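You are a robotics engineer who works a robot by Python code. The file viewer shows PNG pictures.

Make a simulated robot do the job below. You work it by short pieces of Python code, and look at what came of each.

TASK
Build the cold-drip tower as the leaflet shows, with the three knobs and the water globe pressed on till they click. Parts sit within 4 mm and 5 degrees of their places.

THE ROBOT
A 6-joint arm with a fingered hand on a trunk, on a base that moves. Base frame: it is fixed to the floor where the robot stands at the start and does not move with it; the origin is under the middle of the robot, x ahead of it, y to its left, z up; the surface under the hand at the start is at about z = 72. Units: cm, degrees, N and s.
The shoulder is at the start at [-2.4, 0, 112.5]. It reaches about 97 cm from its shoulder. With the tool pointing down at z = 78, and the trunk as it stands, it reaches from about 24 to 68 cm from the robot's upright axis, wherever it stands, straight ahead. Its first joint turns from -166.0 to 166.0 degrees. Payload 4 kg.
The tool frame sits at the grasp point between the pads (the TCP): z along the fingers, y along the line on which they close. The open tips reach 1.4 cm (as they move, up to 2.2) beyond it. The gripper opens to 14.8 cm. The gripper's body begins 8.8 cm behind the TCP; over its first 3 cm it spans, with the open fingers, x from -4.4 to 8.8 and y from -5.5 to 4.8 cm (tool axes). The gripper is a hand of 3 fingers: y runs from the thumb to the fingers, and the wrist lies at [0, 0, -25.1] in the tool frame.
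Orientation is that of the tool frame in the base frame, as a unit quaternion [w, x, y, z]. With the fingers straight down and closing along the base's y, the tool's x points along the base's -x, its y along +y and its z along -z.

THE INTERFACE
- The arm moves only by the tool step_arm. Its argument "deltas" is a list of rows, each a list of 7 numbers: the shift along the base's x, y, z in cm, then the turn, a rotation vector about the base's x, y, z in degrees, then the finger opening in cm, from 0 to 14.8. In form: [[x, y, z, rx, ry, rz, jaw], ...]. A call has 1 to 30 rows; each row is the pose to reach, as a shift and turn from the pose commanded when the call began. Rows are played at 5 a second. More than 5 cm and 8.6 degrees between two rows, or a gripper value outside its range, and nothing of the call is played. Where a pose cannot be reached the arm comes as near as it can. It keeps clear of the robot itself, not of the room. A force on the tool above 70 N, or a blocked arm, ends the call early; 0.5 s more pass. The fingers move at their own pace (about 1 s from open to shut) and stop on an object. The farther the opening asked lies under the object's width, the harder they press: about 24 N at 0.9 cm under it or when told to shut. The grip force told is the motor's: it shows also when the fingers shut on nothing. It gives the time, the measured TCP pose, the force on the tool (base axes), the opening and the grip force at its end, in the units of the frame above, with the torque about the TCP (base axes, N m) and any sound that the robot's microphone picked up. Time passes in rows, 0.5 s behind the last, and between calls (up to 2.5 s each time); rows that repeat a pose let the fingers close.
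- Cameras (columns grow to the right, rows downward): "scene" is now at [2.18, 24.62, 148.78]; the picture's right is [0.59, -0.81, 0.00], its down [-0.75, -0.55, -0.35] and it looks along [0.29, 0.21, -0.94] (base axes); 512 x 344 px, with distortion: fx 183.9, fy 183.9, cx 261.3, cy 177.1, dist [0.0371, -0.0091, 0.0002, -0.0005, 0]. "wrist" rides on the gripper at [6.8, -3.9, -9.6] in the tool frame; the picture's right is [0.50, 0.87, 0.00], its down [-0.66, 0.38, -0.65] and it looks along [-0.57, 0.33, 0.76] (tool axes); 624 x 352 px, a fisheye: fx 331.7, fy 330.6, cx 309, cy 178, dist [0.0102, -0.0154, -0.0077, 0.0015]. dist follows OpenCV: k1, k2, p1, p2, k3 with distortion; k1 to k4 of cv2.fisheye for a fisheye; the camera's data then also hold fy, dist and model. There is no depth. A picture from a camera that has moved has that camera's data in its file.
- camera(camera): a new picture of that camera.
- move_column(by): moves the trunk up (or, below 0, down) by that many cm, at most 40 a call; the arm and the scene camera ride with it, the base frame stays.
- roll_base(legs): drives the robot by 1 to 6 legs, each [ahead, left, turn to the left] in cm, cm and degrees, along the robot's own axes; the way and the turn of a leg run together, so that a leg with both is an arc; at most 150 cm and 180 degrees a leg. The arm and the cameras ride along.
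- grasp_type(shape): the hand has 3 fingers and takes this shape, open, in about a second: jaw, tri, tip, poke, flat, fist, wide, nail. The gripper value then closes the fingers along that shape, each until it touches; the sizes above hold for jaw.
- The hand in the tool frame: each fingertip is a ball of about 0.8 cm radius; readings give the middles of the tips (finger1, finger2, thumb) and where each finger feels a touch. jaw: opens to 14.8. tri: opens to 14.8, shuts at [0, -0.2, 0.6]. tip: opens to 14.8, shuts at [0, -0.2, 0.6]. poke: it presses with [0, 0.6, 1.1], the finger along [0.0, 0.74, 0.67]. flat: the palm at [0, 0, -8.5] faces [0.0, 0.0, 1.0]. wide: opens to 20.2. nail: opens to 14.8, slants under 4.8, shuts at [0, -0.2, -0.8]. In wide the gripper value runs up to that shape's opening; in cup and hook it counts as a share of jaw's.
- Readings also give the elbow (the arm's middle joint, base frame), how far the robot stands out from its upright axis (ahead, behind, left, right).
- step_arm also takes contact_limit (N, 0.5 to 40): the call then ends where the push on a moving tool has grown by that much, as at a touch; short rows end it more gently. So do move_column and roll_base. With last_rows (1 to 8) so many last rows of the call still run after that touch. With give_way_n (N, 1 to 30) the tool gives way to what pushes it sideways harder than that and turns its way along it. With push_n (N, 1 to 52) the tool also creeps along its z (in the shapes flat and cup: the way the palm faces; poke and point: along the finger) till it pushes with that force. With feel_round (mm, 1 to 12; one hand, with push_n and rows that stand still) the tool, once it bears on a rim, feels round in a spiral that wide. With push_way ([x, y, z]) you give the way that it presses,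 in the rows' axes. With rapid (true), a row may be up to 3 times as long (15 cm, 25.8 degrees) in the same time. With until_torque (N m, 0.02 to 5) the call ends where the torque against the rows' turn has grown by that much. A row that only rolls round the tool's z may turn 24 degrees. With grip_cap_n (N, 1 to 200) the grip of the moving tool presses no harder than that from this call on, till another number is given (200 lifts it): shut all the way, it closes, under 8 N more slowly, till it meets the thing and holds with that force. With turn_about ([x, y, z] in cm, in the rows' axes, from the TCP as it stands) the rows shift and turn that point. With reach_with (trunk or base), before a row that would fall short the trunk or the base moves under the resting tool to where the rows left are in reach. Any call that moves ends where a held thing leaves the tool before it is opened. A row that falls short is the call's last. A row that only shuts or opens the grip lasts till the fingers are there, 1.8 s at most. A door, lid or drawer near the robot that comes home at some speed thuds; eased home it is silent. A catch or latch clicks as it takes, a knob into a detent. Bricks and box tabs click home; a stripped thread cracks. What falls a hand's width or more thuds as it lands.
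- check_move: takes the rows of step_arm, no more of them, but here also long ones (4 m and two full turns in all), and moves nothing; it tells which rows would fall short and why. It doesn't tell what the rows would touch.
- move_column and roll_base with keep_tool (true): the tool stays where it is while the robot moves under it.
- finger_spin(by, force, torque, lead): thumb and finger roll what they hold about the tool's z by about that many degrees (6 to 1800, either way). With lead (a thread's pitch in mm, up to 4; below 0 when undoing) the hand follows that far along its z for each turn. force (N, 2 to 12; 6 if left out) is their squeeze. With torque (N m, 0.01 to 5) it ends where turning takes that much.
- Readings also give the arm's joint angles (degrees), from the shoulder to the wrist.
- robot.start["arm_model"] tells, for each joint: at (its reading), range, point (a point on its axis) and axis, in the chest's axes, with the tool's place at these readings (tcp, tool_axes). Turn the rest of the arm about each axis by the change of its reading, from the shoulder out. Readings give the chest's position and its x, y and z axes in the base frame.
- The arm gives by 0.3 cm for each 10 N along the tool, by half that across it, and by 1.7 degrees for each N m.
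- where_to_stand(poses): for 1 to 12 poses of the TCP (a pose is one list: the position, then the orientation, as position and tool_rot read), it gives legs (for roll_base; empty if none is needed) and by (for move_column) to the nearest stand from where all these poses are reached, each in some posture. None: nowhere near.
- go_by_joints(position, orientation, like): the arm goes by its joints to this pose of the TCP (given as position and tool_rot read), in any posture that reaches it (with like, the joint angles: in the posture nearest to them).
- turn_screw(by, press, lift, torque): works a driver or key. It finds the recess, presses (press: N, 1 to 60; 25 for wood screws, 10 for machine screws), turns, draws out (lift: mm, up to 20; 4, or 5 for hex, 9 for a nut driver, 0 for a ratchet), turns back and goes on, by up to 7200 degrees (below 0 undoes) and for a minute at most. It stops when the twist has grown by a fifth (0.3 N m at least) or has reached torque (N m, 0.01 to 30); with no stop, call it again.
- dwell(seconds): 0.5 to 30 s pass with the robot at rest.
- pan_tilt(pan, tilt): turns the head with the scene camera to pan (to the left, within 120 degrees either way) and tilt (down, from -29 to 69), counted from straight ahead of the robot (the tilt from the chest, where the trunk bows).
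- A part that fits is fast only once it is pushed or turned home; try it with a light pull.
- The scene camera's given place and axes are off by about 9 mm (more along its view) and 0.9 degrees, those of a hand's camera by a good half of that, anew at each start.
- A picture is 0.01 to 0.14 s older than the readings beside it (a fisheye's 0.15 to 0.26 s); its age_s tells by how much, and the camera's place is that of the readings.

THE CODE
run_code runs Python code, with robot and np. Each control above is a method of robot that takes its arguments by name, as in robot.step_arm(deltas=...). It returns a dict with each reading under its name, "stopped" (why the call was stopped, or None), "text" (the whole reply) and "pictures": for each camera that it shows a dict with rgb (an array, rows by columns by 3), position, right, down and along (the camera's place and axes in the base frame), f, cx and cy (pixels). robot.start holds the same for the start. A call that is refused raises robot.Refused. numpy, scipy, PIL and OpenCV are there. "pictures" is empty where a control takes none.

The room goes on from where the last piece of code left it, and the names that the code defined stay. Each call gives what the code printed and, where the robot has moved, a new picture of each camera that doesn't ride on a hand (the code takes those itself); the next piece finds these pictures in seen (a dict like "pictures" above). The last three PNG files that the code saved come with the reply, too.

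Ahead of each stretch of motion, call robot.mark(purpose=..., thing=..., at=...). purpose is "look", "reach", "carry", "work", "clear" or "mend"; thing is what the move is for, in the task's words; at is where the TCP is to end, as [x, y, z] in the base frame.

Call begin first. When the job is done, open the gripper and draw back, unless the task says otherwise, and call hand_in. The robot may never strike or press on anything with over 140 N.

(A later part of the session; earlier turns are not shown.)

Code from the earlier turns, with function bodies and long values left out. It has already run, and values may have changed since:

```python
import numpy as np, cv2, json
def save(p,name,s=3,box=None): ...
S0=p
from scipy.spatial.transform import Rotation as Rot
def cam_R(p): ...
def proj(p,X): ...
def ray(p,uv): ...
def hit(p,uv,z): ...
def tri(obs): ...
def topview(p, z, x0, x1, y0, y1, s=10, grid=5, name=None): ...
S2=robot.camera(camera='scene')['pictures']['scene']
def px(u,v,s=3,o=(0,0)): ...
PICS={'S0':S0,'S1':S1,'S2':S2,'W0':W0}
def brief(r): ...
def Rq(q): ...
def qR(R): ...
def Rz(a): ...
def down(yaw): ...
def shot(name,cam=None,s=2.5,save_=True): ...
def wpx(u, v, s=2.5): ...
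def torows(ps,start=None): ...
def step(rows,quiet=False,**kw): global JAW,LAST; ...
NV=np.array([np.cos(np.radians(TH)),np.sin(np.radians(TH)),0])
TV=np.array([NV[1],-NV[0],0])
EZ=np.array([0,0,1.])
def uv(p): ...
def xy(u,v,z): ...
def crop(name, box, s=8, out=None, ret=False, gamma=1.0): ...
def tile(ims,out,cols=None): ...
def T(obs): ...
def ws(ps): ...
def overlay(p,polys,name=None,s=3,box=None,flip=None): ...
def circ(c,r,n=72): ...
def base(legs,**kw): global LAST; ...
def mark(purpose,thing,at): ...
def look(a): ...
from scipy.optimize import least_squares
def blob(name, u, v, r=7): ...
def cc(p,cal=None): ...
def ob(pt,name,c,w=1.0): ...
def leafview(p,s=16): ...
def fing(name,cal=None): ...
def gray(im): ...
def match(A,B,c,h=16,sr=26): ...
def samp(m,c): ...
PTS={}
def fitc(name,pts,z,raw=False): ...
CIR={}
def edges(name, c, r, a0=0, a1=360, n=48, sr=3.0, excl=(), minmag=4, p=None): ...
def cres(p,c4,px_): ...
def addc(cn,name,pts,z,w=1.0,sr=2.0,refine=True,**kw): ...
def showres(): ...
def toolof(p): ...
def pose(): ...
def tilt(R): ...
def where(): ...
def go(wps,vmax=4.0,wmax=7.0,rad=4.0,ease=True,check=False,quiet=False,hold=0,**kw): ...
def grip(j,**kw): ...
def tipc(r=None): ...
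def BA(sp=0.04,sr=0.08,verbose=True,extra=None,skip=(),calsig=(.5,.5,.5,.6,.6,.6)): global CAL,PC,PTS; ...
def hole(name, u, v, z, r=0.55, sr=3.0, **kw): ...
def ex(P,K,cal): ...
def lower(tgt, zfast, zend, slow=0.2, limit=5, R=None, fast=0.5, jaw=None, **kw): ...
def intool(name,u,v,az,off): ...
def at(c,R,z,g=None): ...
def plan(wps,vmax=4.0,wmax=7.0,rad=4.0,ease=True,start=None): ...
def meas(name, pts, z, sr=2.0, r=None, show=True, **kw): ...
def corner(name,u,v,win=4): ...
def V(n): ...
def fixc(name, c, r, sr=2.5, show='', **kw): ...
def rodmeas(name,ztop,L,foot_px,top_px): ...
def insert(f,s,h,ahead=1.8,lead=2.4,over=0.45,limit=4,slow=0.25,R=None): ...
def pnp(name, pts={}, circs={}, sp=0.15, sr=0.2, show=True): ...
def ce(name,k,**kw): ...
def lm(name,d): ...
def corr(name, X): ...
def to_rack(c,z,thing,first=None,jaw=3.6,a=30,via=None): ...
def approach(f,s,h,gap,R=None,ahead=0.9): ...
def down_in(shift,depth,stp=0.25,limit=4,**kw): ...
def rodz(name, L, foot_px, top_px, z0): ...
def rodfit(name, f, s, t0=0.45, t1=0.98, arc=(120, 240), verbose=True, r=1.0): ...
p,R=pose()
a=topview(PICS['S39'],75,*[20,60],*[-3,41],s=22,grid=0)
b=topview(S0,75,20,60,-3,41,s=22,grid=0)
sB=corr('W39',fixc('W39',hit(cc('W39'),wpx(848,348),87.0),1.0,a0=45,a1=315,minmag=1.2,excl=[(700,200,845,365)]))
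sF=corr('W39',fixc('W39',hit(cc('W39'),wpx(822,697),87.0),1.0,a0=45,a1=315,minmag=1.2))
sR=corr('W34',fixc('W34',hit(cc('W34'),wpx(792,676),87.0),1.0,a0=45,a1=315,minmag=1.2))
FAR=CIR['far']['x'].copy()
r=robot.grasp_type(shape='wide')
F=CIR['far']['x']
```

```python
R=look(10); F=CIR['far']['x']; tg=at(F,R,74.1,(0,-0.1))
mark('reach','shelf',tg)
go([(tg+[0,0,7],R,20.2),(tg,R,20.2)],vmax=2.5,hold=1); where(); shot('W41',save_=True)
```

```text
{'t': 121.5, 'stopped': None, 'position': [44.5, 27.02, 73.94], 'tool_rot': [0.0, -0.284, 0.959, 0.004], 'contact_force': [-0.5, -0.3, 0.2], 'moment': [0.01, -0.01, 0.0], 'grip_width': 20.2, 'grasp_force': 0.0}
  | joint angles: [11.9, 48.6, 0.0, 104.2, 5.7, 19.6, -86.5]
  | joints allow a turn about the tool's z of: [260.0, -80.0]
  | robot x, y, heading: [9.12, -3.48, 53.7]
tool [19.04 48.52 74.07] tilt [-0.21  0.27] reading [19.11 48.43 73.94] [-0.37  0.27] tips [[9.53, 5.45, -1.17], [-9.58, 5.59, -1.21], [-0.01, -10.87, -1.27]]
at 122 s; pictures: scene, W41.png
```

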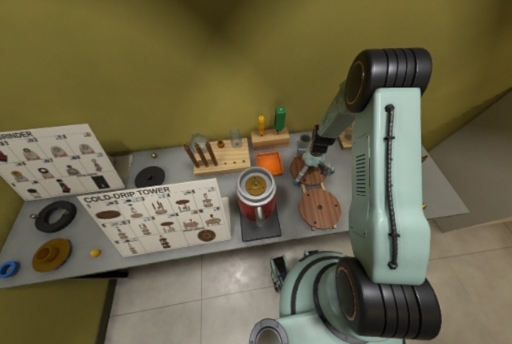

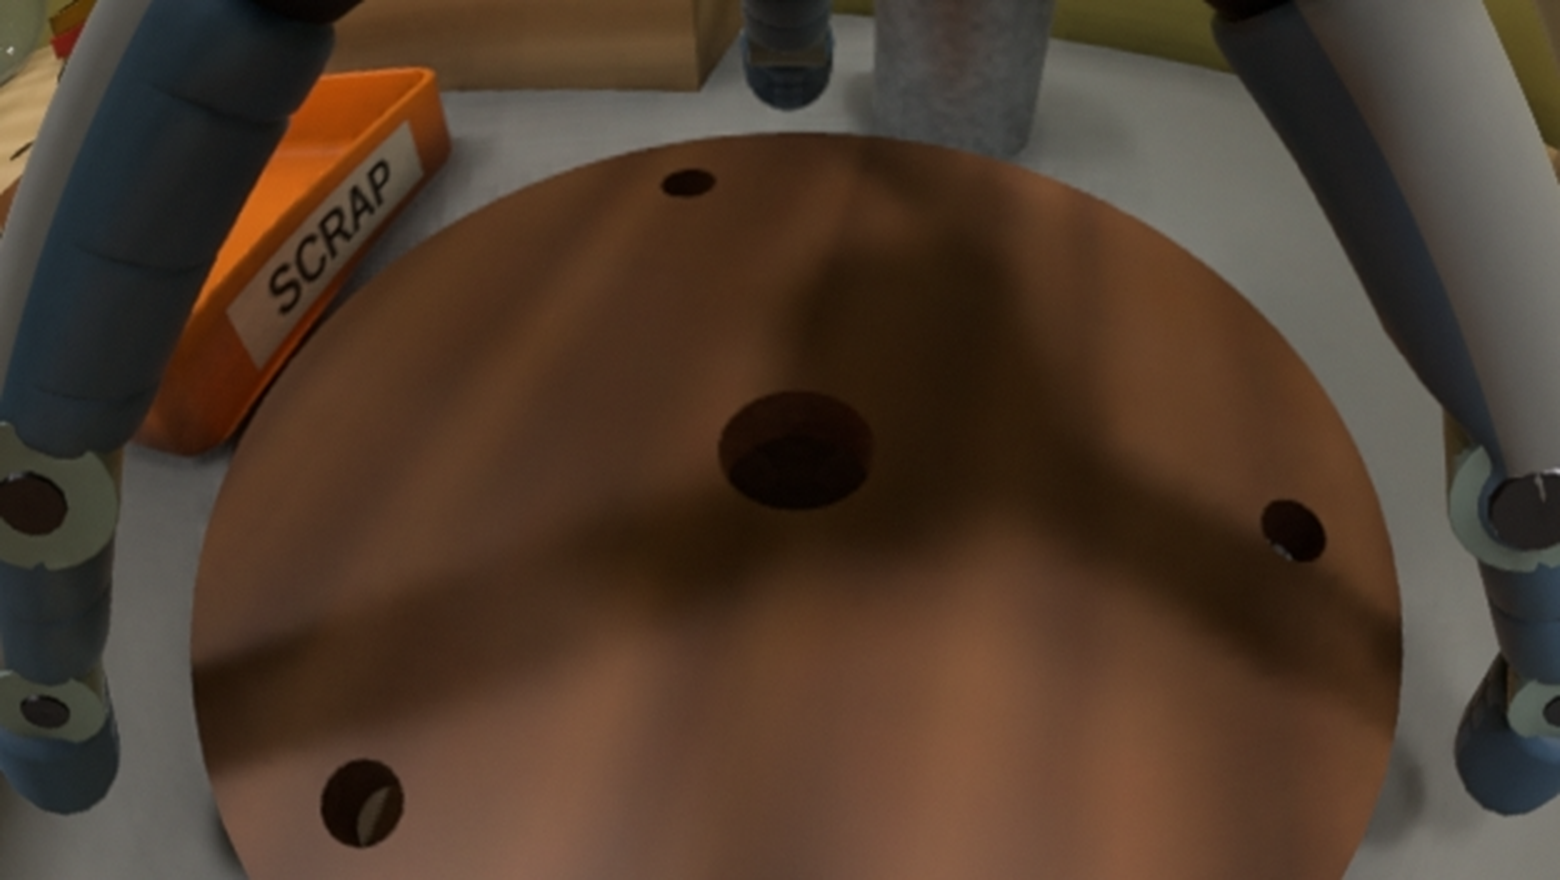

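```python
grip(15.5,grip_cap_n=18); where(); print(tipc()); shot('W42');
def platefit(name,hp,verbose=True,rim=True,excl=()):
    # full pose of a shelf from its four holes (and rim), hp: picture places of holes A,B,C,O
    p=cc(name); P,R=toolof(name)
    X0=[hit(p,wpx(*q),P[2]+0.9) for q in hp]; c0=X0[3]; a0=np.arctan2(*(X0[0]-c0)[1::-1]); sg=np.sign(np.cross(X0[0]-c0,X0[1]-c0)[2])
    def geo(x):
        Rr=Rot.from_rotvec([x[3],x[4],0]); c=x[:3]
        return Rr,[c+Rr.apply([7.19*np.cos(x[5]+sg*k*2*np.pi/3),7.19*np.sin(x[5]+sg*k*2*np.pi/3),0]) for k in range(3)]+[c]
    def tilted(p,Rr,c):
        q=dict(p); q['position']=c+Rr.inv().apply(p['position']-c)
        for k in('right','down','along'): q[k]=Rr.inv().apply(p[k])
        return q
    s=least_squares(lambda x:(proj(p,np.array(geo(x)[1]))-np.array([wpx(*q) for q in hp])).ravel(),[*c0,0,0,a0]); x=s.x
    rs=[0.53,0.53,0.53,1.05]
    for it in range(3):
        Rr,H=geo(x); q=tilted(p,Rr,x[:3]); E=[edges(name,x[:3]+Rr.inv().apply(h-x[:3]),r,p=q,n=32,sr=3 if it==0 else 1.5) for h,r in zip(H,rs)]
        Er=edges(name,x[:3],8.97,p=q,n=90,sr=3 if it==0 else 1.5,excl=excl)
        def res(y):
            Rr,H=geo(y); q=tilted(p,Rr,y[:3]); o=[cres(q,np.r_[y[:3]+Rr.inv().apply(h-y[:3]),y[6] if k<3 else y[7]],e) for k,(h,e) in enumerate(zip(H,E)) if len(e)]
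            if rim: o.append(cres(q,np.r_[y[:3],y[8]],Er))
            o.append([(y[8]-8.97)/0.03]); return np.concatenate(o)
        s=least_squares(res,[*x[:6],0.53,1.05,8.97],loss='soft_l1',f_scale=0.3); x=s.x[:6]
    Rr,H=geo(x); n=Rr.apply([0,0,1])
    if verbose: print('plate',name,uv(x[:3]),'normal lean',np.round(np.degrees([n@TV,n@NV]),2),'radii',np.round(s.x[6:],3),'err',np.round(np.abs(s.fun).mean(),2),'in tool',np.round(R.inv().apply(x[:3]-P),2),[uv(h).tolist() for h in H[:3]])
    return np.array(H),n
platefit('W41',[(688,183),(362,803),(1294,531),(797,450)]);
```

```text
{'t': 122.6, 'stopped': None, 'position': [44.51, 27.1, 74.08], 'tool_rot': [0.003, -0.283, 0.959, 0.005], 'contact_force': [0.0, 1.0, 3.8], 'moment': [0.01, -0.04, -0.06], 'grip_width': 17.74, 'grasp_force': 17.9}
  | mean force: [0.13, 0.41, 1.36]
  | touch: [[7.57, 4.36, -0.9], [-7.74, 4.46, -0.79], [-0.06, -9.01, -0.81]]
  | joint angles: [11.9, 48.4, 0.0, 104.3, 5.9, 19.5, -86.7]
  | joints allow a turn about the tool's z of: [260.0, -80.0]
  | robot x, y, heading: [9.12, -3.48, 53.7]
tool [19.02 48.45 74.17] tilt [-0.26  0.46] reading [19.07 48.5  74.08] [-0.26  0.62] tips [[8.22, 4.74, -0.25], [-8.22, 4.82, -0.34], [0.06, -9.58, -0.29]]
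(array([-0.02349152, -0.04750762, -0.29333333]), np.float64(8.732858003689271))
plate W41 [19.16 48.57 74.94] normal lean [-0.05  0.04] radii [0.541 1.066 8.974] err 0.15 in tool [-0.09 -0.09 -0.87] [[15.87, 54.96, 74.93], [15.27, 42.52, 74.94], [26.34, 48.22, 74.95]]
at 123 s; pictures: scene, W42.png
```

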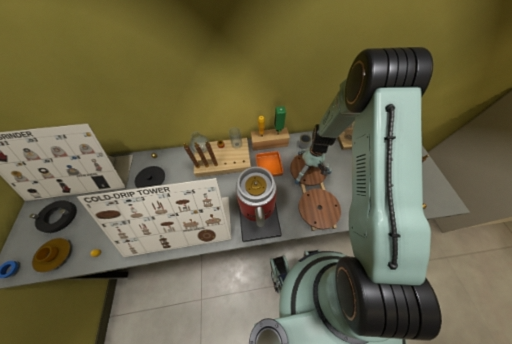

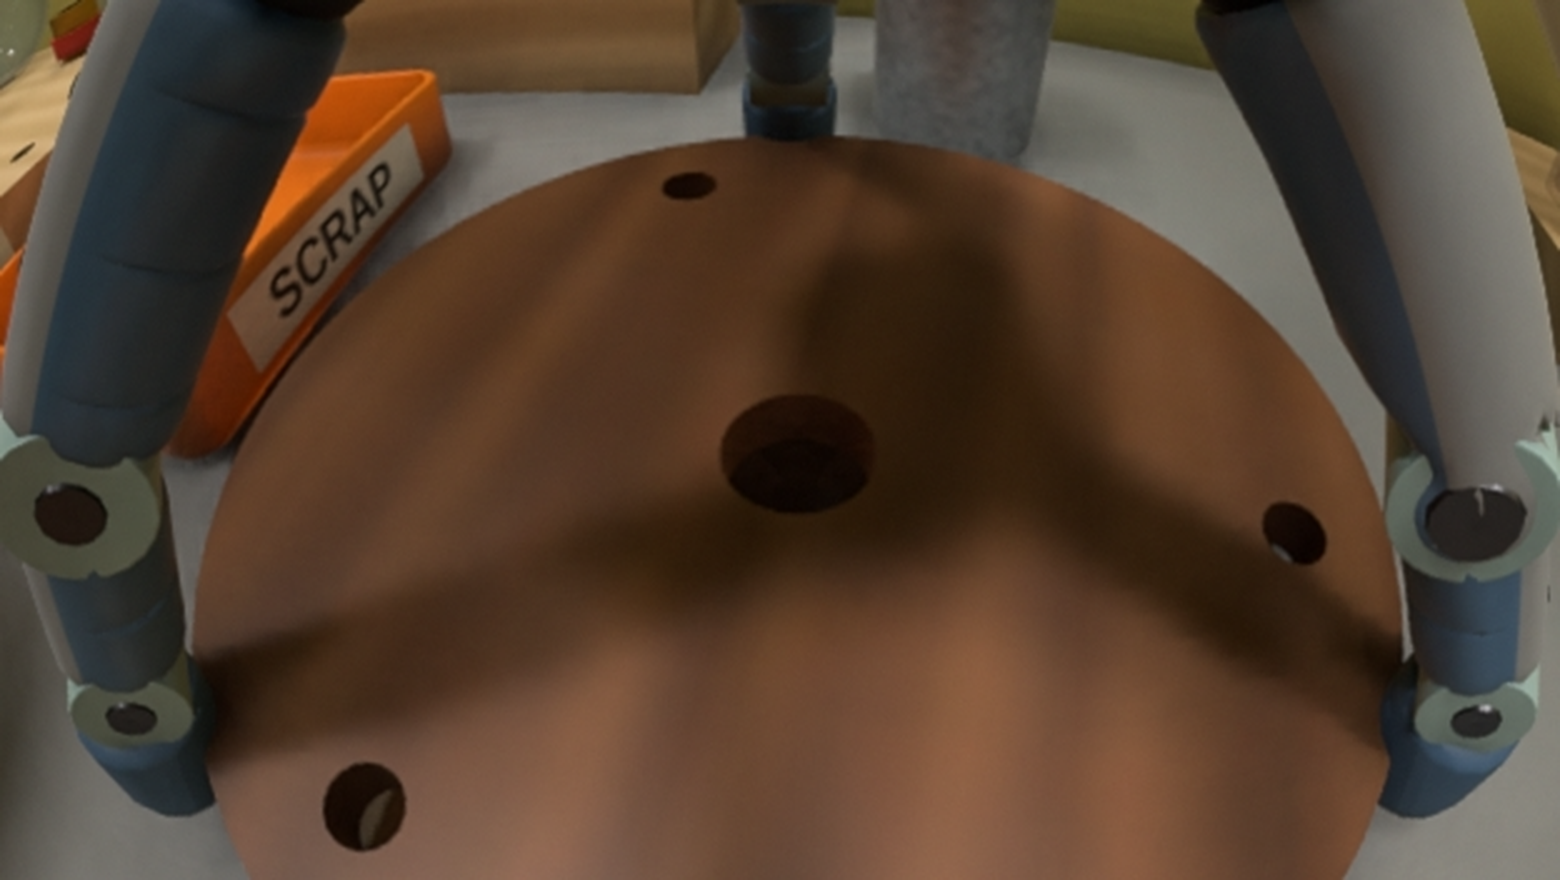

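```python
P,R=pose()
mark('carry','shelf',xy(55.8,42.4,87.2))
go([(P+[0,0,6],R)],vmax=2,hold=0); where(); print(tipc()); shot('W43')
H,n=platefit('W43',[(690,186),(364,807),(1294,534),(798,453)],excl=[(735,0,845,150),(0,640,225,830),(1370,450,1560,830)])
```

```text
{'t': 124.3, 'stopped': None, 'position': [44.52, 26.99, 80.06], 'tool_rot': [0.002, -0.284, 0.959, 0.004], 'contact_force': [-0.7, 0.0, -2.0], 'moment': [0.0, 0.03, 0.0], 'grip_width': 17.75, 'grasp_force': 17.7}
  | touch: [[7.6, 4.4, -0.77], [-7.74, 4.51, -0.68], [0.0, -8.96, -0.9]]
  | joint angles: [12.1, 40.5, 0.0, 107.0, 4.6, 24.9, -85.5]
  | joints allow a turn about the tool's z of: [260.0, -80.0]
  | robot x, y, heading: [9.12, -3.48, 53.7]
tool [18.94 48.55 80.14] tilt [-0.24  0.34] reading [19.14 48.42 80.06] [-0.23  0.46] tips [[8.05, 4.72, -0.17], [-8.18, 4.7, -0.25], [0.02, -9.52, -0.29]]
(array([-0.05908339, -0.09132798, -0.23666667]), np.float64(8.629003676554676))
plate W43 [19.04 48.58 80.91] normal lean [-0.13  0.28] radii [0.542 1.064 8.972] err 0.21 in tool [-0.06 -0.08 -0.77] [[15.73, 54.96, 80.87], [15.16, 42.52, 80.93], [26.22, 48.25, 80.93]]
at 124 s; pictures: scene, W43.png
```

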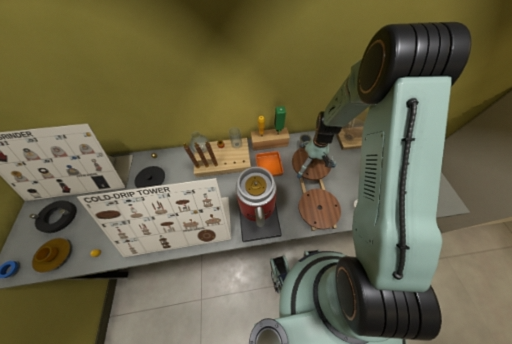

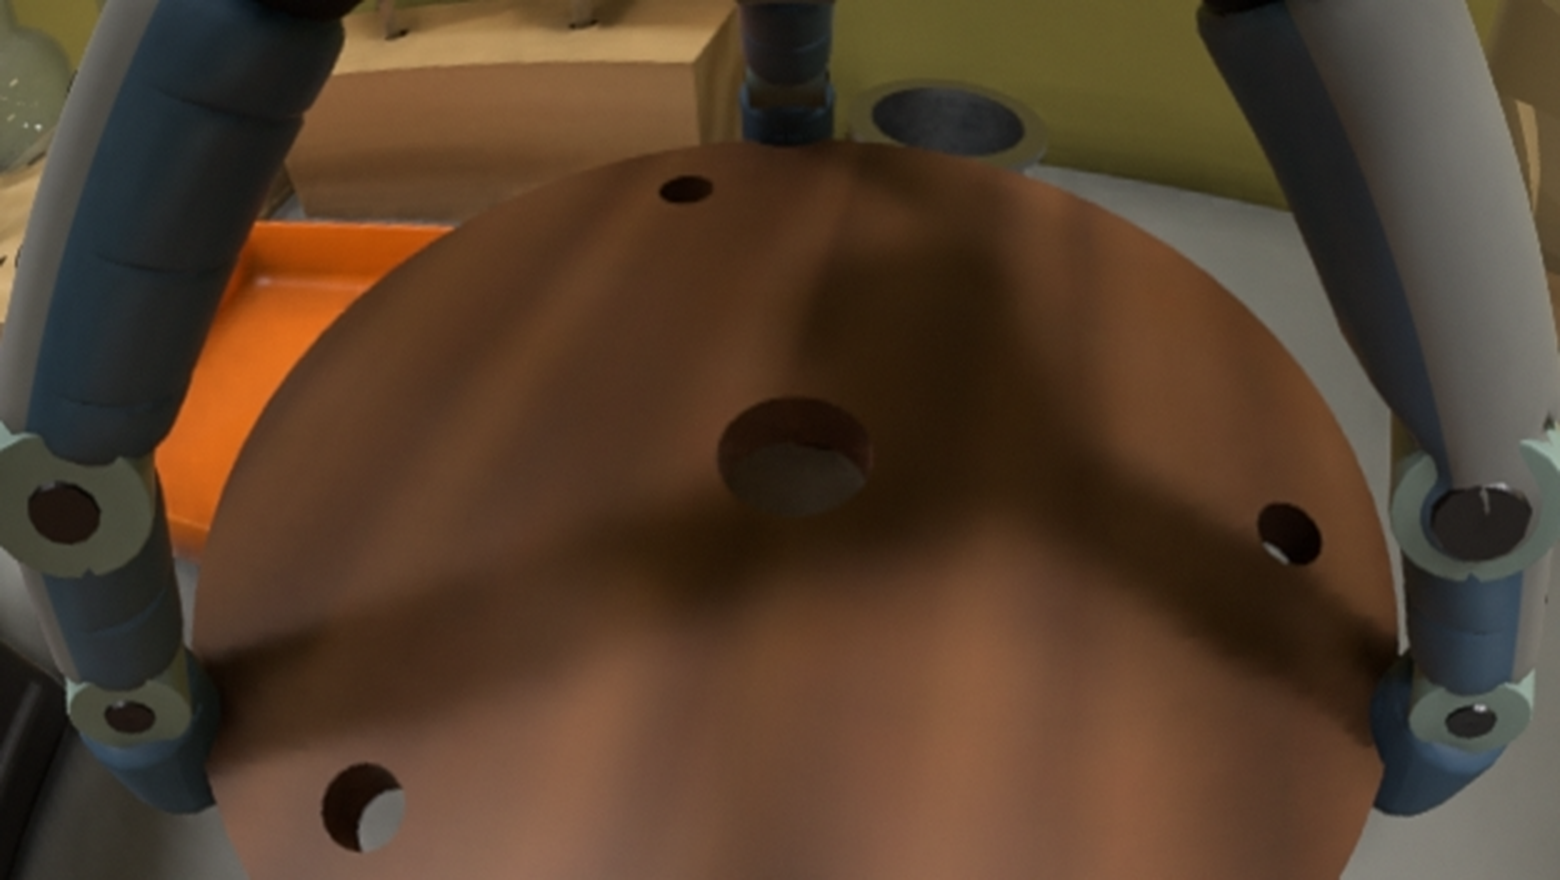

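```python
def align(name,H,n,pins,ztop):
    # tool pose that brings holes H (seen in view name) level over the pins, plate top at ztop
    P,R=toolof(name); c=H[3]; pins=np.array(pins); pc=pins.mean(0)
    ax=np.cross(n,EZ); Rl=Rot.from_rotvec(ax); a=Rl.apply(H[:3]-c)[:,:2]; b=(pins-pc)[:,:2]
    th=np.arctan2((a[:,0]*b[:,1]-a[:,1]*b[:,0]).sum(),(a*b).sum()); Rr=Rot.from_rotvec([0,0,th])*Rl
    print('turn',round(np.degrees(th),2),'rest',np.round(Rr.apply(H[:3]-c)[:,:2]-b,2).tolist())
    return np.r_[pc[:2],ztop]+Rr.apply(P-c),Rr*R
PINS=[sB,sF,sR]
tg,Rn=align('W43',H,n,PINS,91.4); print(uv(tg),tilt(Rn))
P,R=pose()
go([(xy(22,47.5,92.5),look(5)),(xy(45,44,95),look(-14)),(tg+[0,0,3],Rn),(tg,Rn)],vmax=3.5,rad=5,hold=1); where(); print(tipc()); shot('W44');
```

```text
turn -27.67 rest [[-0.02, -0.01], [-0.02, 0.04], [0.04, -0.03]]
[55.72 42.49 90.63] [-0.03  0.72]
{'t': 128.4, 'stopped': None, 'position': [70.17, -0.08, 90.58], 'tool_rot': [0.005, -0.049, 0.999, 0.004], 'contact_force': [0.1, -0.4, -1.5], 'moment': [0.01, -0.03, 0.01], 'grip_width': 17.6, 'grasp_force': 18.0}
  | touch: [[7.57, 4.3, -0.88], [-7.79, 4.41, -0.71], [0.04, -9.01, -0.8]]
  | joint angles: [49.6, 46.8, 0.0, 74.1, 7.7, 53.9, -95.9]
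  | joints allow a turn about the tool's z of: [260.0, -70.0]
  | robot x, y, heading: [9.12, -3.48, 53.7]
tool [55.92 42.52 90.71] tilt [0.1  0.83] reading [55.94 42.36 90.58] [0.14 0.72] tips [[8.05, 4.72, -0.17], [-8.28, 4.69, -0.2], [0.02, -9.52, -0.29]]
(array([-0.10623747, -0.06473758, -0.22      ]), np.float64(8.65610508362225))
at 128 s; pictures: scene, W44.png
```

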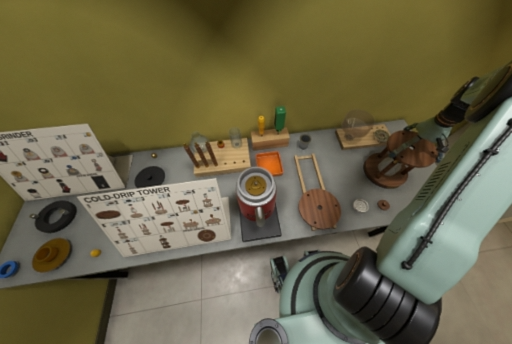

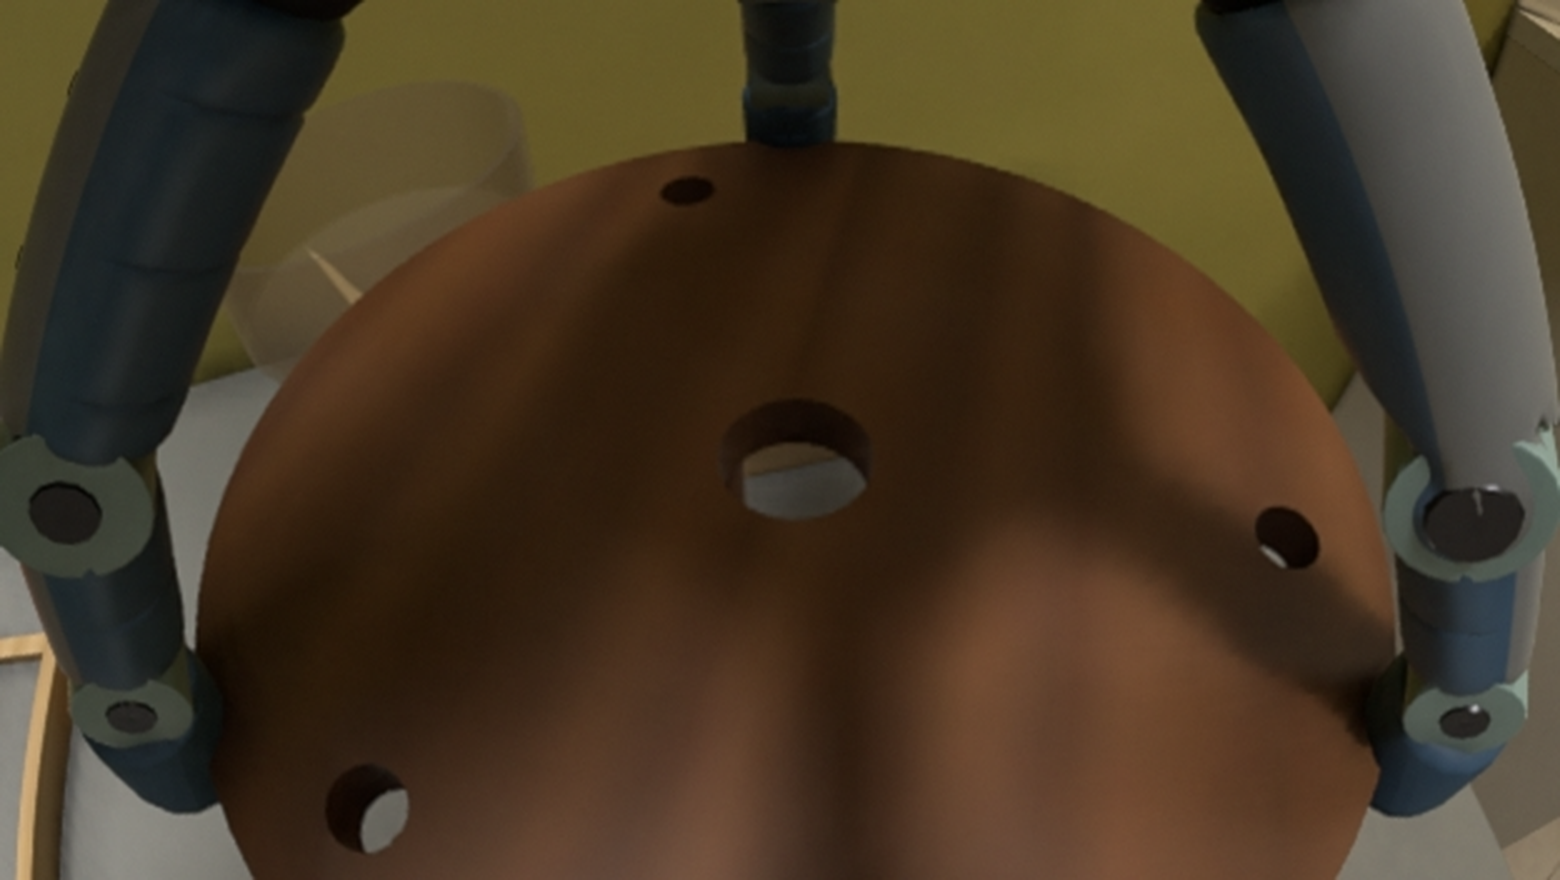

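```python
EXP=[(735,0,845,155),(0,640,230,830),(1365,450,1560,830)]
H,n=platefit('W44',[(687,191),(368,809),(1287,538),(796,458)],excl=EXP)
tg,Rn=align('W44',H,n,PINS,88.15); P,R=pose(); print('shift',uv(tg-P),tilt(Rn))
lower(tg,tg[2]+2.4,tg[2]-0.5,slow=0.22,limit=5,R=Rn,fast=0.3); where(); print(tipc()); shot('W45');
```

```text
plate W44 [56.03 42.49 91.42] normal lean [-0.07 -0.36] radii [0.542 1.068 8.974] err 0.21 in tool [-0.07 -0.08 -0.7 ] [[56.04, 49.68, 91.46], [49.79, 38.91, 91.39], [62.25, 38.89, 91.4]]
turn -0.14 rest [[-0.02, -0.01], [-0.02, 0.04], [0.04, -0.03]]
shift [-0.22 -0.04 -3.27] [0.03 0.47]
{'t': 132.2, 'stopped': "stopped in row 17: the force on the tool changed by as much as was asked; the commanded pose now lies on the row's line, as far along as the tool got", 'position': [69.86, 0.04, 87.46], 'tool_rot': [0.003, -0.044, 0.999, 0.003], 'contact_force': [-1.6, 0.1, -0.2], 'moment': [0.12, -0.07, 0.01], 'grip_width': 17.64, 'grasp_force': 18.1}
  | touch: [[7.52, 4.33, -0.82], [-7.67, 4.41, -0.69], [-0.05, -8.99, -0.81]]
  | joint angles: [49.1, 49.4, 0.0, 74.6, 7.7, 51.0, -95.2]
  | joints allow a turn about the tool's z of: [260.0, -70.0]
  | robot x, y, heading: [9.12, -3.48, 53.7]
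  | stopped in row 17: the force on the tool changed by as much as was asked; the commanded pose now lies on the row's line, as far along as the tool got
tool [55.56 42.25 87.6 ] tilt [0.01 0.36] reading [55.62 42.27 87.46] [0.04 0.48] tips [[8.24, 4.59, -0.2], [-8.28, 4.69, -0.2], [0.02, -9.52, -0.29]]
(array([-0.0482741 , -0.03088142, -0.23      ]), np.float64(8.689364188498448))
at 132 s; pictures: scene, W45.png
```

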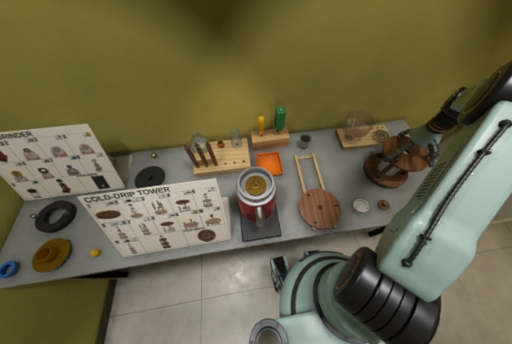

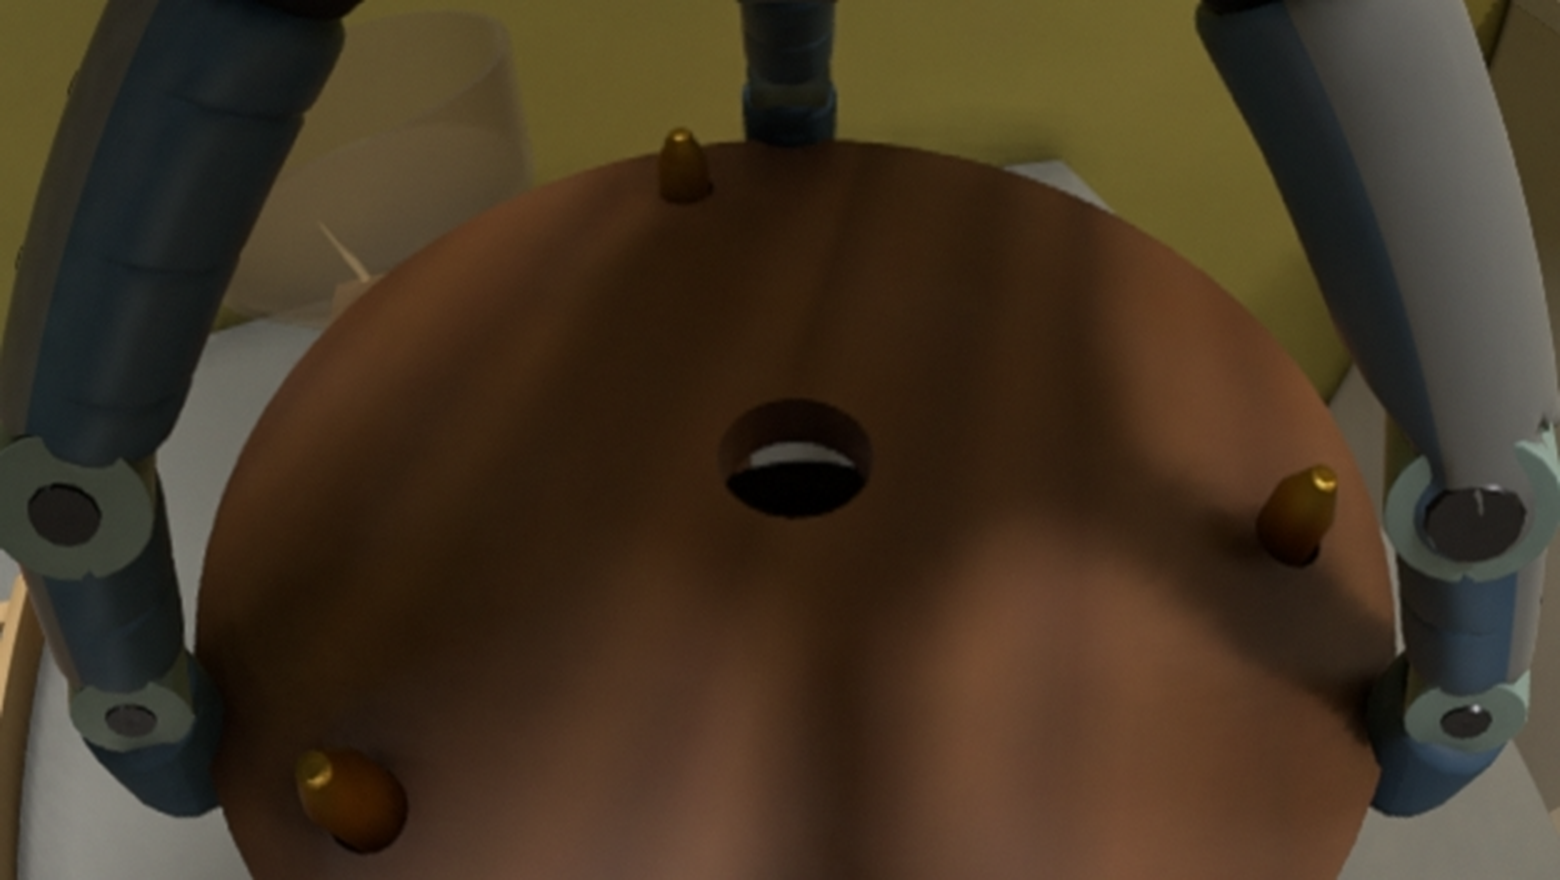

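```python
p,R=pose()
mark('clear','shelf',p+[0,0,8])
grip(20.2,quiet=True)
go([(p+[0,0,9],look(-12),20.2)],hold=1,quiet=True); shot('W46')
am=robot.start['arm_model']; Cax=np.array(robot.start['chest axes']); Cp=np.array(robot.start['chest position'])
wp=Cp+np.array(am['point'][5])@Cax; wa=np.array(am['axis'][5])@Cax; print(wp,wa)
def ring(c,ax,r):
    a=np.cross(ax,EZ);a/=np.linalg.norm(a);b=np.cross(ax,a);t=np.linspace(0,2*np.pi,50)[:,None]; return c+r*(np.cos(t)*a+np.sin(t)*b)
tc=np.array(robot.start['position'])
pl=[(ring(wp+wa*4,wa,4.5),(255,0,0)),(ring(wp,wa,4.5),(255,255,0)),(circ(tc+[0,0,18],4.5),(0,255,0)),(circ(tc+[0,0,11],4.8),(0,255,255))]
tile([overlay(S0,pl,None,5,(820,0,1220,480)),overlay(S2,pl,None,5,(340,150,740,630))],'a.png')
```

```text
[ 29.809144  29.81     133.85867 ] [-7.4968818e-01  6.6180000e-01 -1.8834000e-04]
at 135 s; pictures: scene, W46.png, a.png
```

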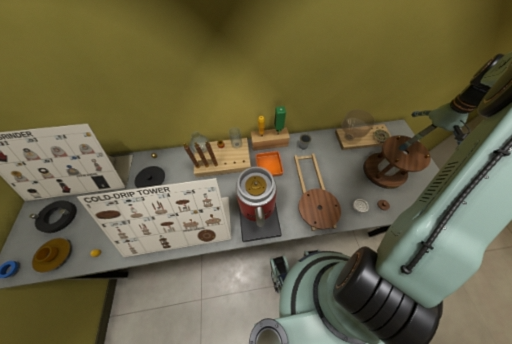

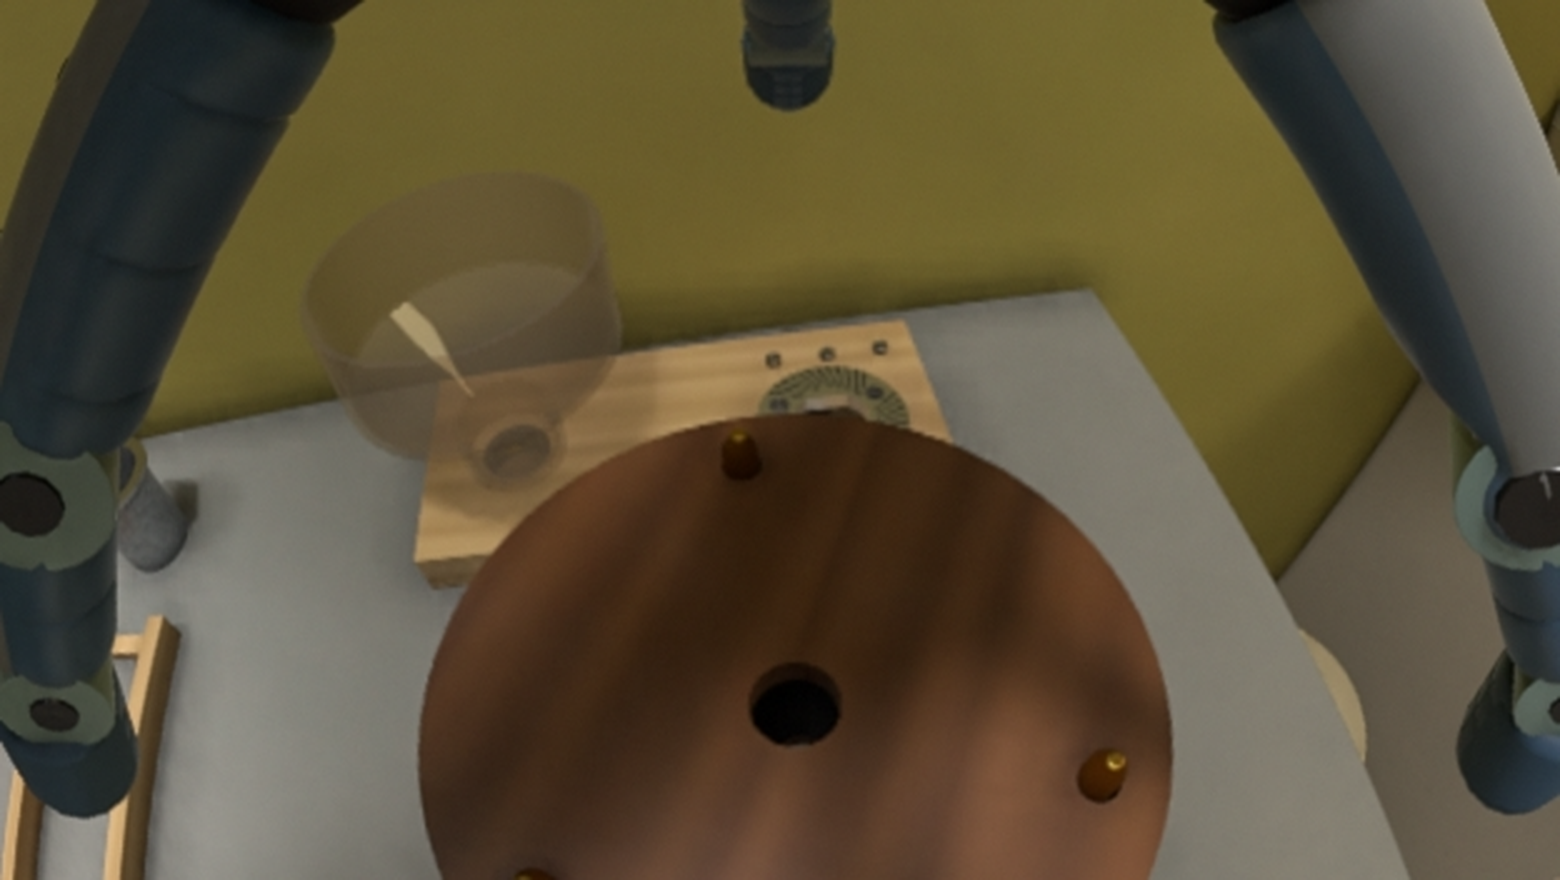

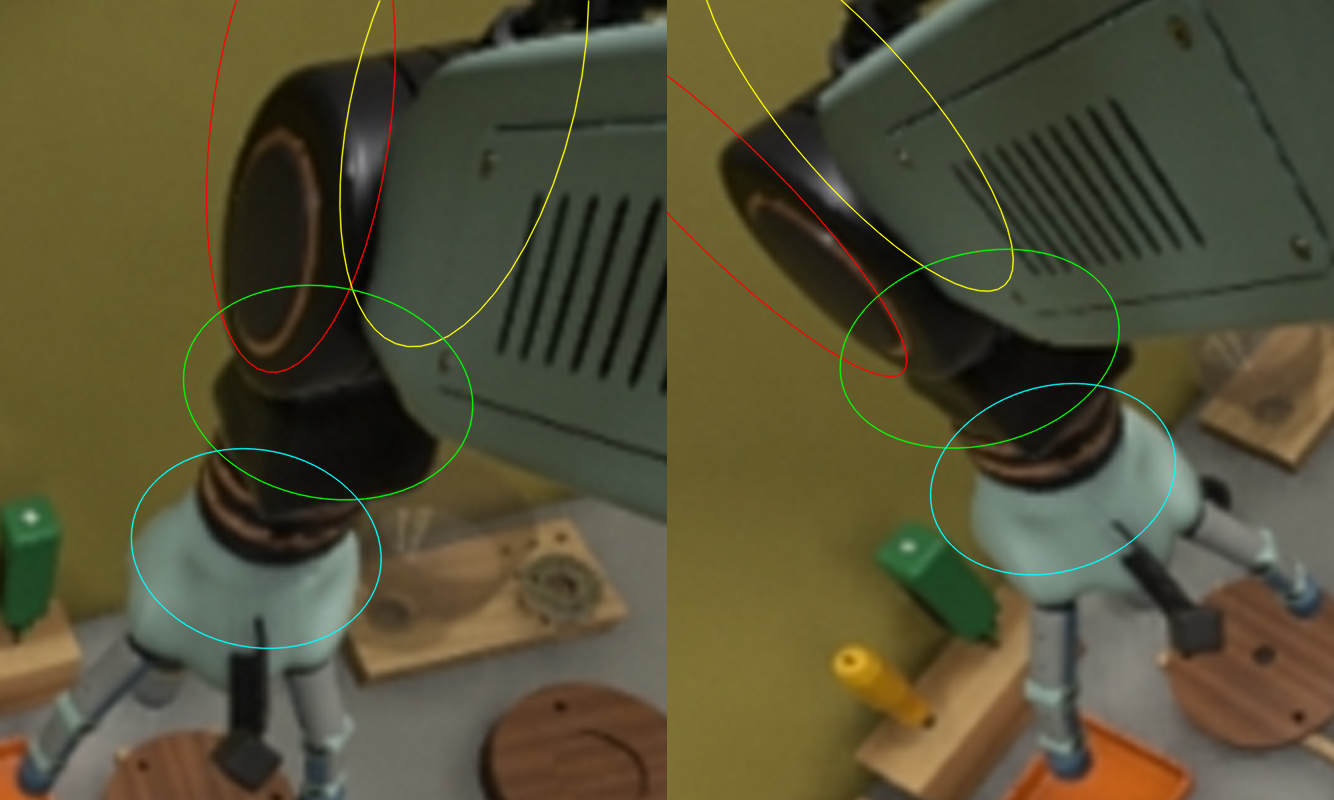

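```python
p46=pnp('W46',lm('W46',{'hb1':(415,561),'hb2':(432,589),'hb7':(904,320),'sc3':(880,348),'bu1':(875,393),'tc':(1091,287)}),sp=0.08,sr=0.12)
c,_=meas('W46',[(419,760),(470,580),(620,455),(810,413),(1000,468),(1130,600),(1173,750),(1158,878),(434,878)],88.15,r=8.974,n=90,excl=[(715,400,770,485)])
SH=corr('W46',c); print('shelf',uv(SH))
print(uv(corr('W46',hit(cc('W46'),hole('W46',796,704,c[2],r=1.06),c[2]))))
def multi(views,z0,r0=None,**kw):
    E={}
    for n,pts in views.items():
        c,r=fitc(n,pts,z0); e=edges(n,c,r,sr=2,**kw); 
        s=least_squares(lambda x:cres(cc(n),np.array([x[0],x[1],z0,x[2]]),e),[c[0],c[1],r],loss='soft_l1',f_scale=0.3); E[n]=e[np.abs(s.fun)<0.8]
    s=least_squares(lambda x:np.concatenate([cres(V(n),x,e) for n,e in E.items()]),[*c,r],loss='soft_l1',f_scale=0.4)
    print(uv(s.x[:3]),'r',round(s.x[3],2),'err',np.round(np.abs(s.fun).mean(),2),{n:len(e) for n,e in E.items()}); return s.x
def multim(views,z0):
    E={n:np.array([wpx(*q) for q in pts]) for n,pts in views.items()}; n=list(views)[0]; c,r=fitc(n,views[n],z0)
    s=least_squares(lambda x:np.concatenate([cres(V(n),x,e) for n,e in E.items()]),[*c,r],loss='soft_l1',f_scale=0.7)
    print(uv(s.x[:3]),'r',round(s.x[3],2),'err',np.round(np.abs(s.fun).mean(),2)); return s.x
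CY=multim({'W20':[(815,410),(850,350),(900,342),(960,360),(988,410),(960,462),(905,474),(840,455)],'W22':[(850,155),(920,135),(1010,155),(1054,205),(1020,250),(960,257),(860,232)],'W29':[(981,230),(1010,192),(1060,181),(1150,200),(1020,290),(1090,318),(1150,322)],'W5':[(662,342),(680,317),(708,312),(745,323),(755,345),(735,367),(708,372),(675,362)]},86.1)
VA=multim({'W35':[(891,385),(905,360),(935,351),(972,362),(986,388),(970,412),(940,420),(905,410)],'W20':[(679,440),(690,419),(712,413),(738,423),(748,443),(735,461),(713,465),(688,457)],'W22':[(659,290),(675,268),(700,264),(668,308),(700,317),(725,312)]},78.5)
GL=multim({'W35':[(565,98),(590,67),(665,52),(705,62),(717,80),(690,105),(630,120),(580,115)],'W29':[(460,72),(490,43),(560,30),(598,45),(570,75),(490,90)],'W20':[(440,243),(460,212),(505,200),(543,213),(525,247),(470,263)],'W5':[(417,305),(428,290),(455,284),(480,298),(468,314),(435,320)]},86.7)
for k,d in {'cylh':{'W20':(878,558),'W22':(904,437)},'glh':{'W35':(677,360),'W20':(546,413),'W23':(526,362)}}.items():
    for n,q in d.items(): print(k,n,uv(hit(V(n),wpx(*q),76.0)))
```

```text
pnp W46 [-0.01 -0.02  0.01 -0.06  0.02 -0.02] rms 0.31 tool [55.63 42.29 96.54]
circle W46 [55.72 42.4  88.31] r 8.974 n 57 err 0.16 in tool [-0.1  -0.08  8.27]
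shelf [55.73 42.37 88.27]
hole W46 [55.72 42.41 88.31] 1.054 32 0.17
[55.73 42.38 88.27]
[-13.89  68.32  85.08] r 2.94 err 0.63
[-21.95  68.48  78.45] r 1.5 err 0.64
[-31.67  67.7   86.72] r 2.26 err 0.59
cylh W20 [-13.86  67.98  76.  ]
cylh W22 [-13.76  67.77  76.  ]
glh W35 [-31.39  67.42  76.  ]
glh W20 [-31.39  67.39  76.  ]
glh W23 [-31.49  67.41  76.  ]
at 135 s; pictures: none, as the robot has not moved
```

```python
BX=np.array([9.12,-3.48,0]); 
def lean(R,c,deg,bx=None):
    # lean the tool so that the fingers point away from the robot
    d=np.array(c,float)-(BX if bx is None else bx); d[2]=0; d/=np.linalg.norm(d)
    return Rot.from_rotvec(np.radians(deg)*np.cross(d,EZ))*R
def chk(p,R):
    st=pose(); c=robot.check_move(deltas=torows([(np.array(p),R,5.0)],st)); print(uv(p),tilt(R),c['text'].split('\nfingertips')[0][:150])
cy=xy(-13.8,67.9,0)
for z in (83,90,98):
    for dg in (0,4): chk(cy+[0,0,z],lean(look(60),cy,dg))
r6=xy(-34.0,57.4,0)
for z in (90,99):
    for dg in (0,4): chk(r6+[0,0,z],lean(look(30),r6,dg))
for z in (102,107,110): chk(xy(55.8,49.6,z),look(-30)); chk(xy(62,38.8,z),look(-30))
```

```text
[-13.8  67.9  83. ] [0. 0.] every row is in reach
[-13.8  67.9  83. ] [-1.34  3.77] every row is in reach
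[-13.8  67.9  90. ] [0. 0.] every row is in reach
[-13.8  67.9  90. ] [-1.34  3.77] every row is in reach
[-13.8  67.9  98. ] [0. 0.] every row is in reach
[-13.8  67.9  98. ] [-1.34  3.77] every row is in reach
[-34.   57.4  90. ] [0. 0.] every row is in reach
[-34.   57.4  90. ] [-2.48  3.13] every row is in reach
[-34.   57.4  99. ] [0. 0.] every row is in reach
[-34.   57.4  99. ] [-2.48  3.13] every row is in reach
[ 55.8  49.6 102. ] [0. 0.] every row is in reach
[ 62.   38.8 102. ] [0. 0.] every row is in reach
[ 55.8  49.6 107. ] [0. 0.] every row is in reach
[ 62.   38.8 107. ] [0. 0.] every row is in reach
[ 55.8  49.6 110. ] [0. 0.] every row is in reach
[ 62.   38.8 110. ] [0. 0.] every row is in reach
at 135 s; pictures: scene
```

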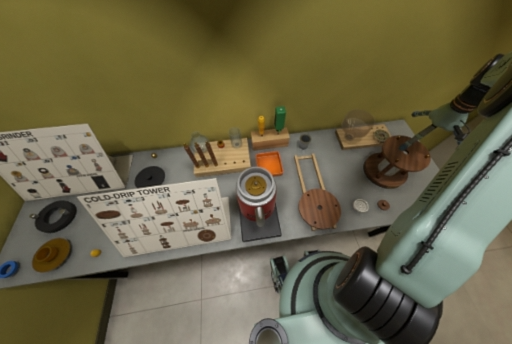

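```python
R=lean(look(60),cy,3)
mark('reach','glass cylinder',cy+[0,0,83])
r=robot.grasp_type(shape='jaw'); LAST=r; JAW=14.8
go([(xy(35,48,101),look(5),11),(xy(-6,59,101),look(52),8.5),(cy+xy(0.3,-0.6,95),R,8),(cy+xy(0.1,-0.3,90),R,7.8)],vmax=4.3,rad=5,hold=1); where(); shot('W47');
```

```text
{'t': 140.9, 'stopped': None, 'position': [29.87, 62.02, 89.97], 'tool_rot': [0.022, -0.663, 0.748, 0.012], 'contact_force': [-0.7, 0.5, 0.0], 'moment': [0.02, 0.01, 0.0], 'grip_width': 7.79, 'grasp_force': 0.1}
  | joint angles: [-18.7, 59.0, 0.0, 45.3, -2.8, 65.7, -99.9]
  | joints allow a turn about the tool's z of: [270.0, -70.0]
  | robot x, y, heading: [9.12, -3.48, 53.7]
tool [-13.7   67.52  90.07] tilt [-0.76  2.66] reading [-13.7   67.46  89.97] [-0.86  2.74] tips [[4.15, 2.31, 0.58], [-4.15, 2.33, 0.64], [0.01, -4.7, 0.59]]
at 141 s; pictures: scene, W47.png
```

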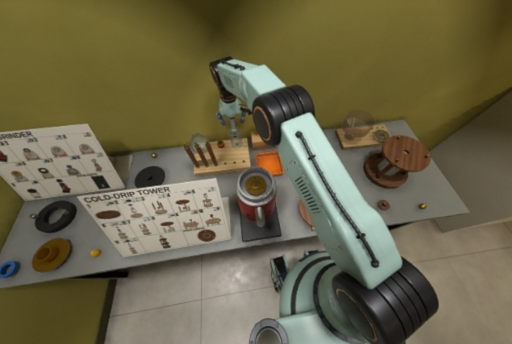

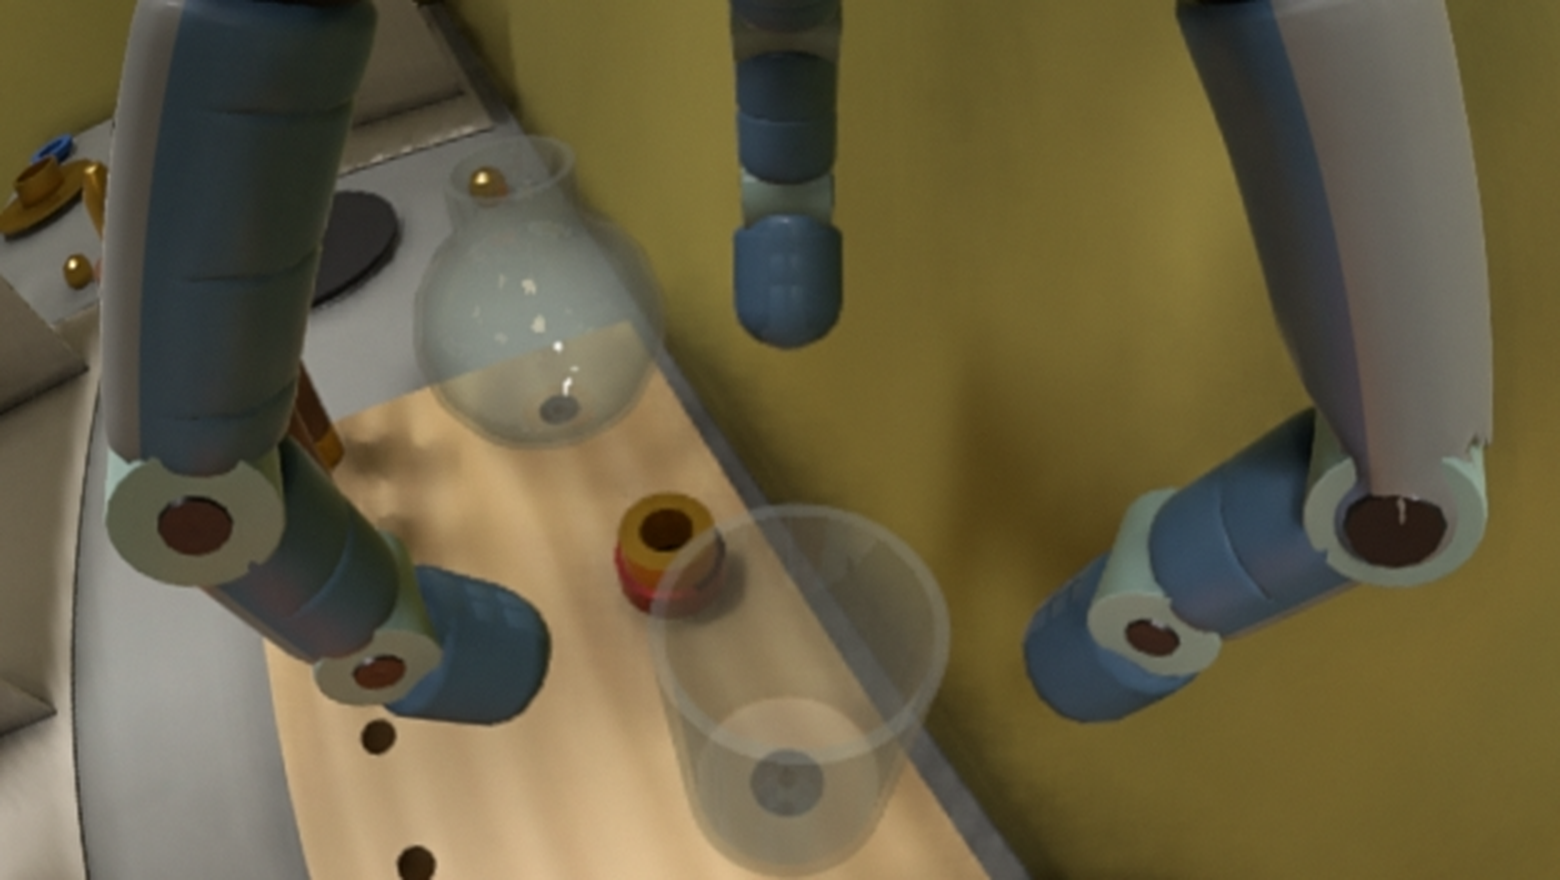

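```python
PC['W47']=np.zeros(6)
rim47=[(650,635),(690,548),(800,504),(910,545),(950,635),(910,722),(800,764),(690,722)]
CY=multim({'W47':rim47,'W20':[(815,410),(850,350),(900,342),(960,360),(988,410),(960,462),(905,474),(840,455)],'W22':[(850,155),(920,135),(1010,155),(1054,205),(1020,250),(960,257),(860,232)],'W29':[(981,230),(1010,192),(1060,181),(1150,200),(1020,290),(1090,318),(1150,322)]},86.1)
for z in (85.4,85.8): meas('W47',rim47,z,minmag=2)
hole('W47',787,782,76.3,r=1.0); meas('W47',[(690,810),(730,860),(787,877),(845,858),(885,805)],76.0,a0=110,a1=250,minmag=1.5)
VA=multim({'W47':[(620,530),(635,502),(668,492),(703,503),(717,530),(700,560),(668,570),(635,560)],'W35':[(891,385),(905,360),(935,351),(972,362),(986,388),(970,412),(940,420),(905,410)],'W20':[(679,440),(690,419),(712,413),(738,423),(748,443),(735,461),(713,465),(688,457)],'W22':[(659,290),(675,268),(700,264),(668,308),(700,317),(725,312)]},78.5)
GL=multim({'W47':[(445,183),(470,148),(530,134),(575,152),(555,185),(480,208)],'W35':[(565,98),(590,67),(665,52),(705,62),(717,80),(690,105),(630,120),(580,115)],'W29':[(460,72),(490,43),(560,30),(598,45),(570,75),(490,90)],'W20':[(440,243),(460,212),(505,200),(543,213),(525,247),(470,263)]},86.7)
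print('rack holes',uv(hit(cc('W47'),wpx(378,736),76)),uv(hit(cc('W47'),wpx(416,864),76)))
print('knobs',T([(V('W5'),wpx(278,383)),(cc('W47'),wpx(487,183))]),uv(hit(cc('W47'),wpx(487,183),73.2)),uv(hit(cc('W47'),wpx(78,271),73.2)),T([(V('W4'),wpx(31,660)),(V('W2'),px(729,492,2.5))]))
```

```text
[-13.91  68.13  85.22] r 2.93 err 0.8
circle W47 [-13.92  68.06  85.4 ] r 2.919 n 48 err 0.25 in tool [-0.35 -0.03  4.69]
circle W47 [-13.73  67.93  85.8 ] r 2.835 n 48 err 0.25 in tool [-0.16 -0.13  4.29]
hole W47 [-13.77  67.99  76.3 ] 1.038 32 0.09
circle W47 [-13.85  68.05  76.  ] r 2.888 n 31 err 0.06 in tool [ 0.13  0.03 14.08]
[-21.88  68.32  78.63] r 1.49 err 0.6
[-31.49  67.53  86.84] r 2.23 err 0.62
rack holes [-20.59  57.2   76.  ] [-16.13  57.11  76.  ]
knobs (array([-57.08,  69.95,  72.95]), np.float64(0.7)) [-56.82  69.96  73.2 ] [-67.73  37.45  73.2 ] (array([-74.79,  26.51,  72.07]), np.float64(0.1))
at 141 s; pictures: none, as the robot has not moved
```

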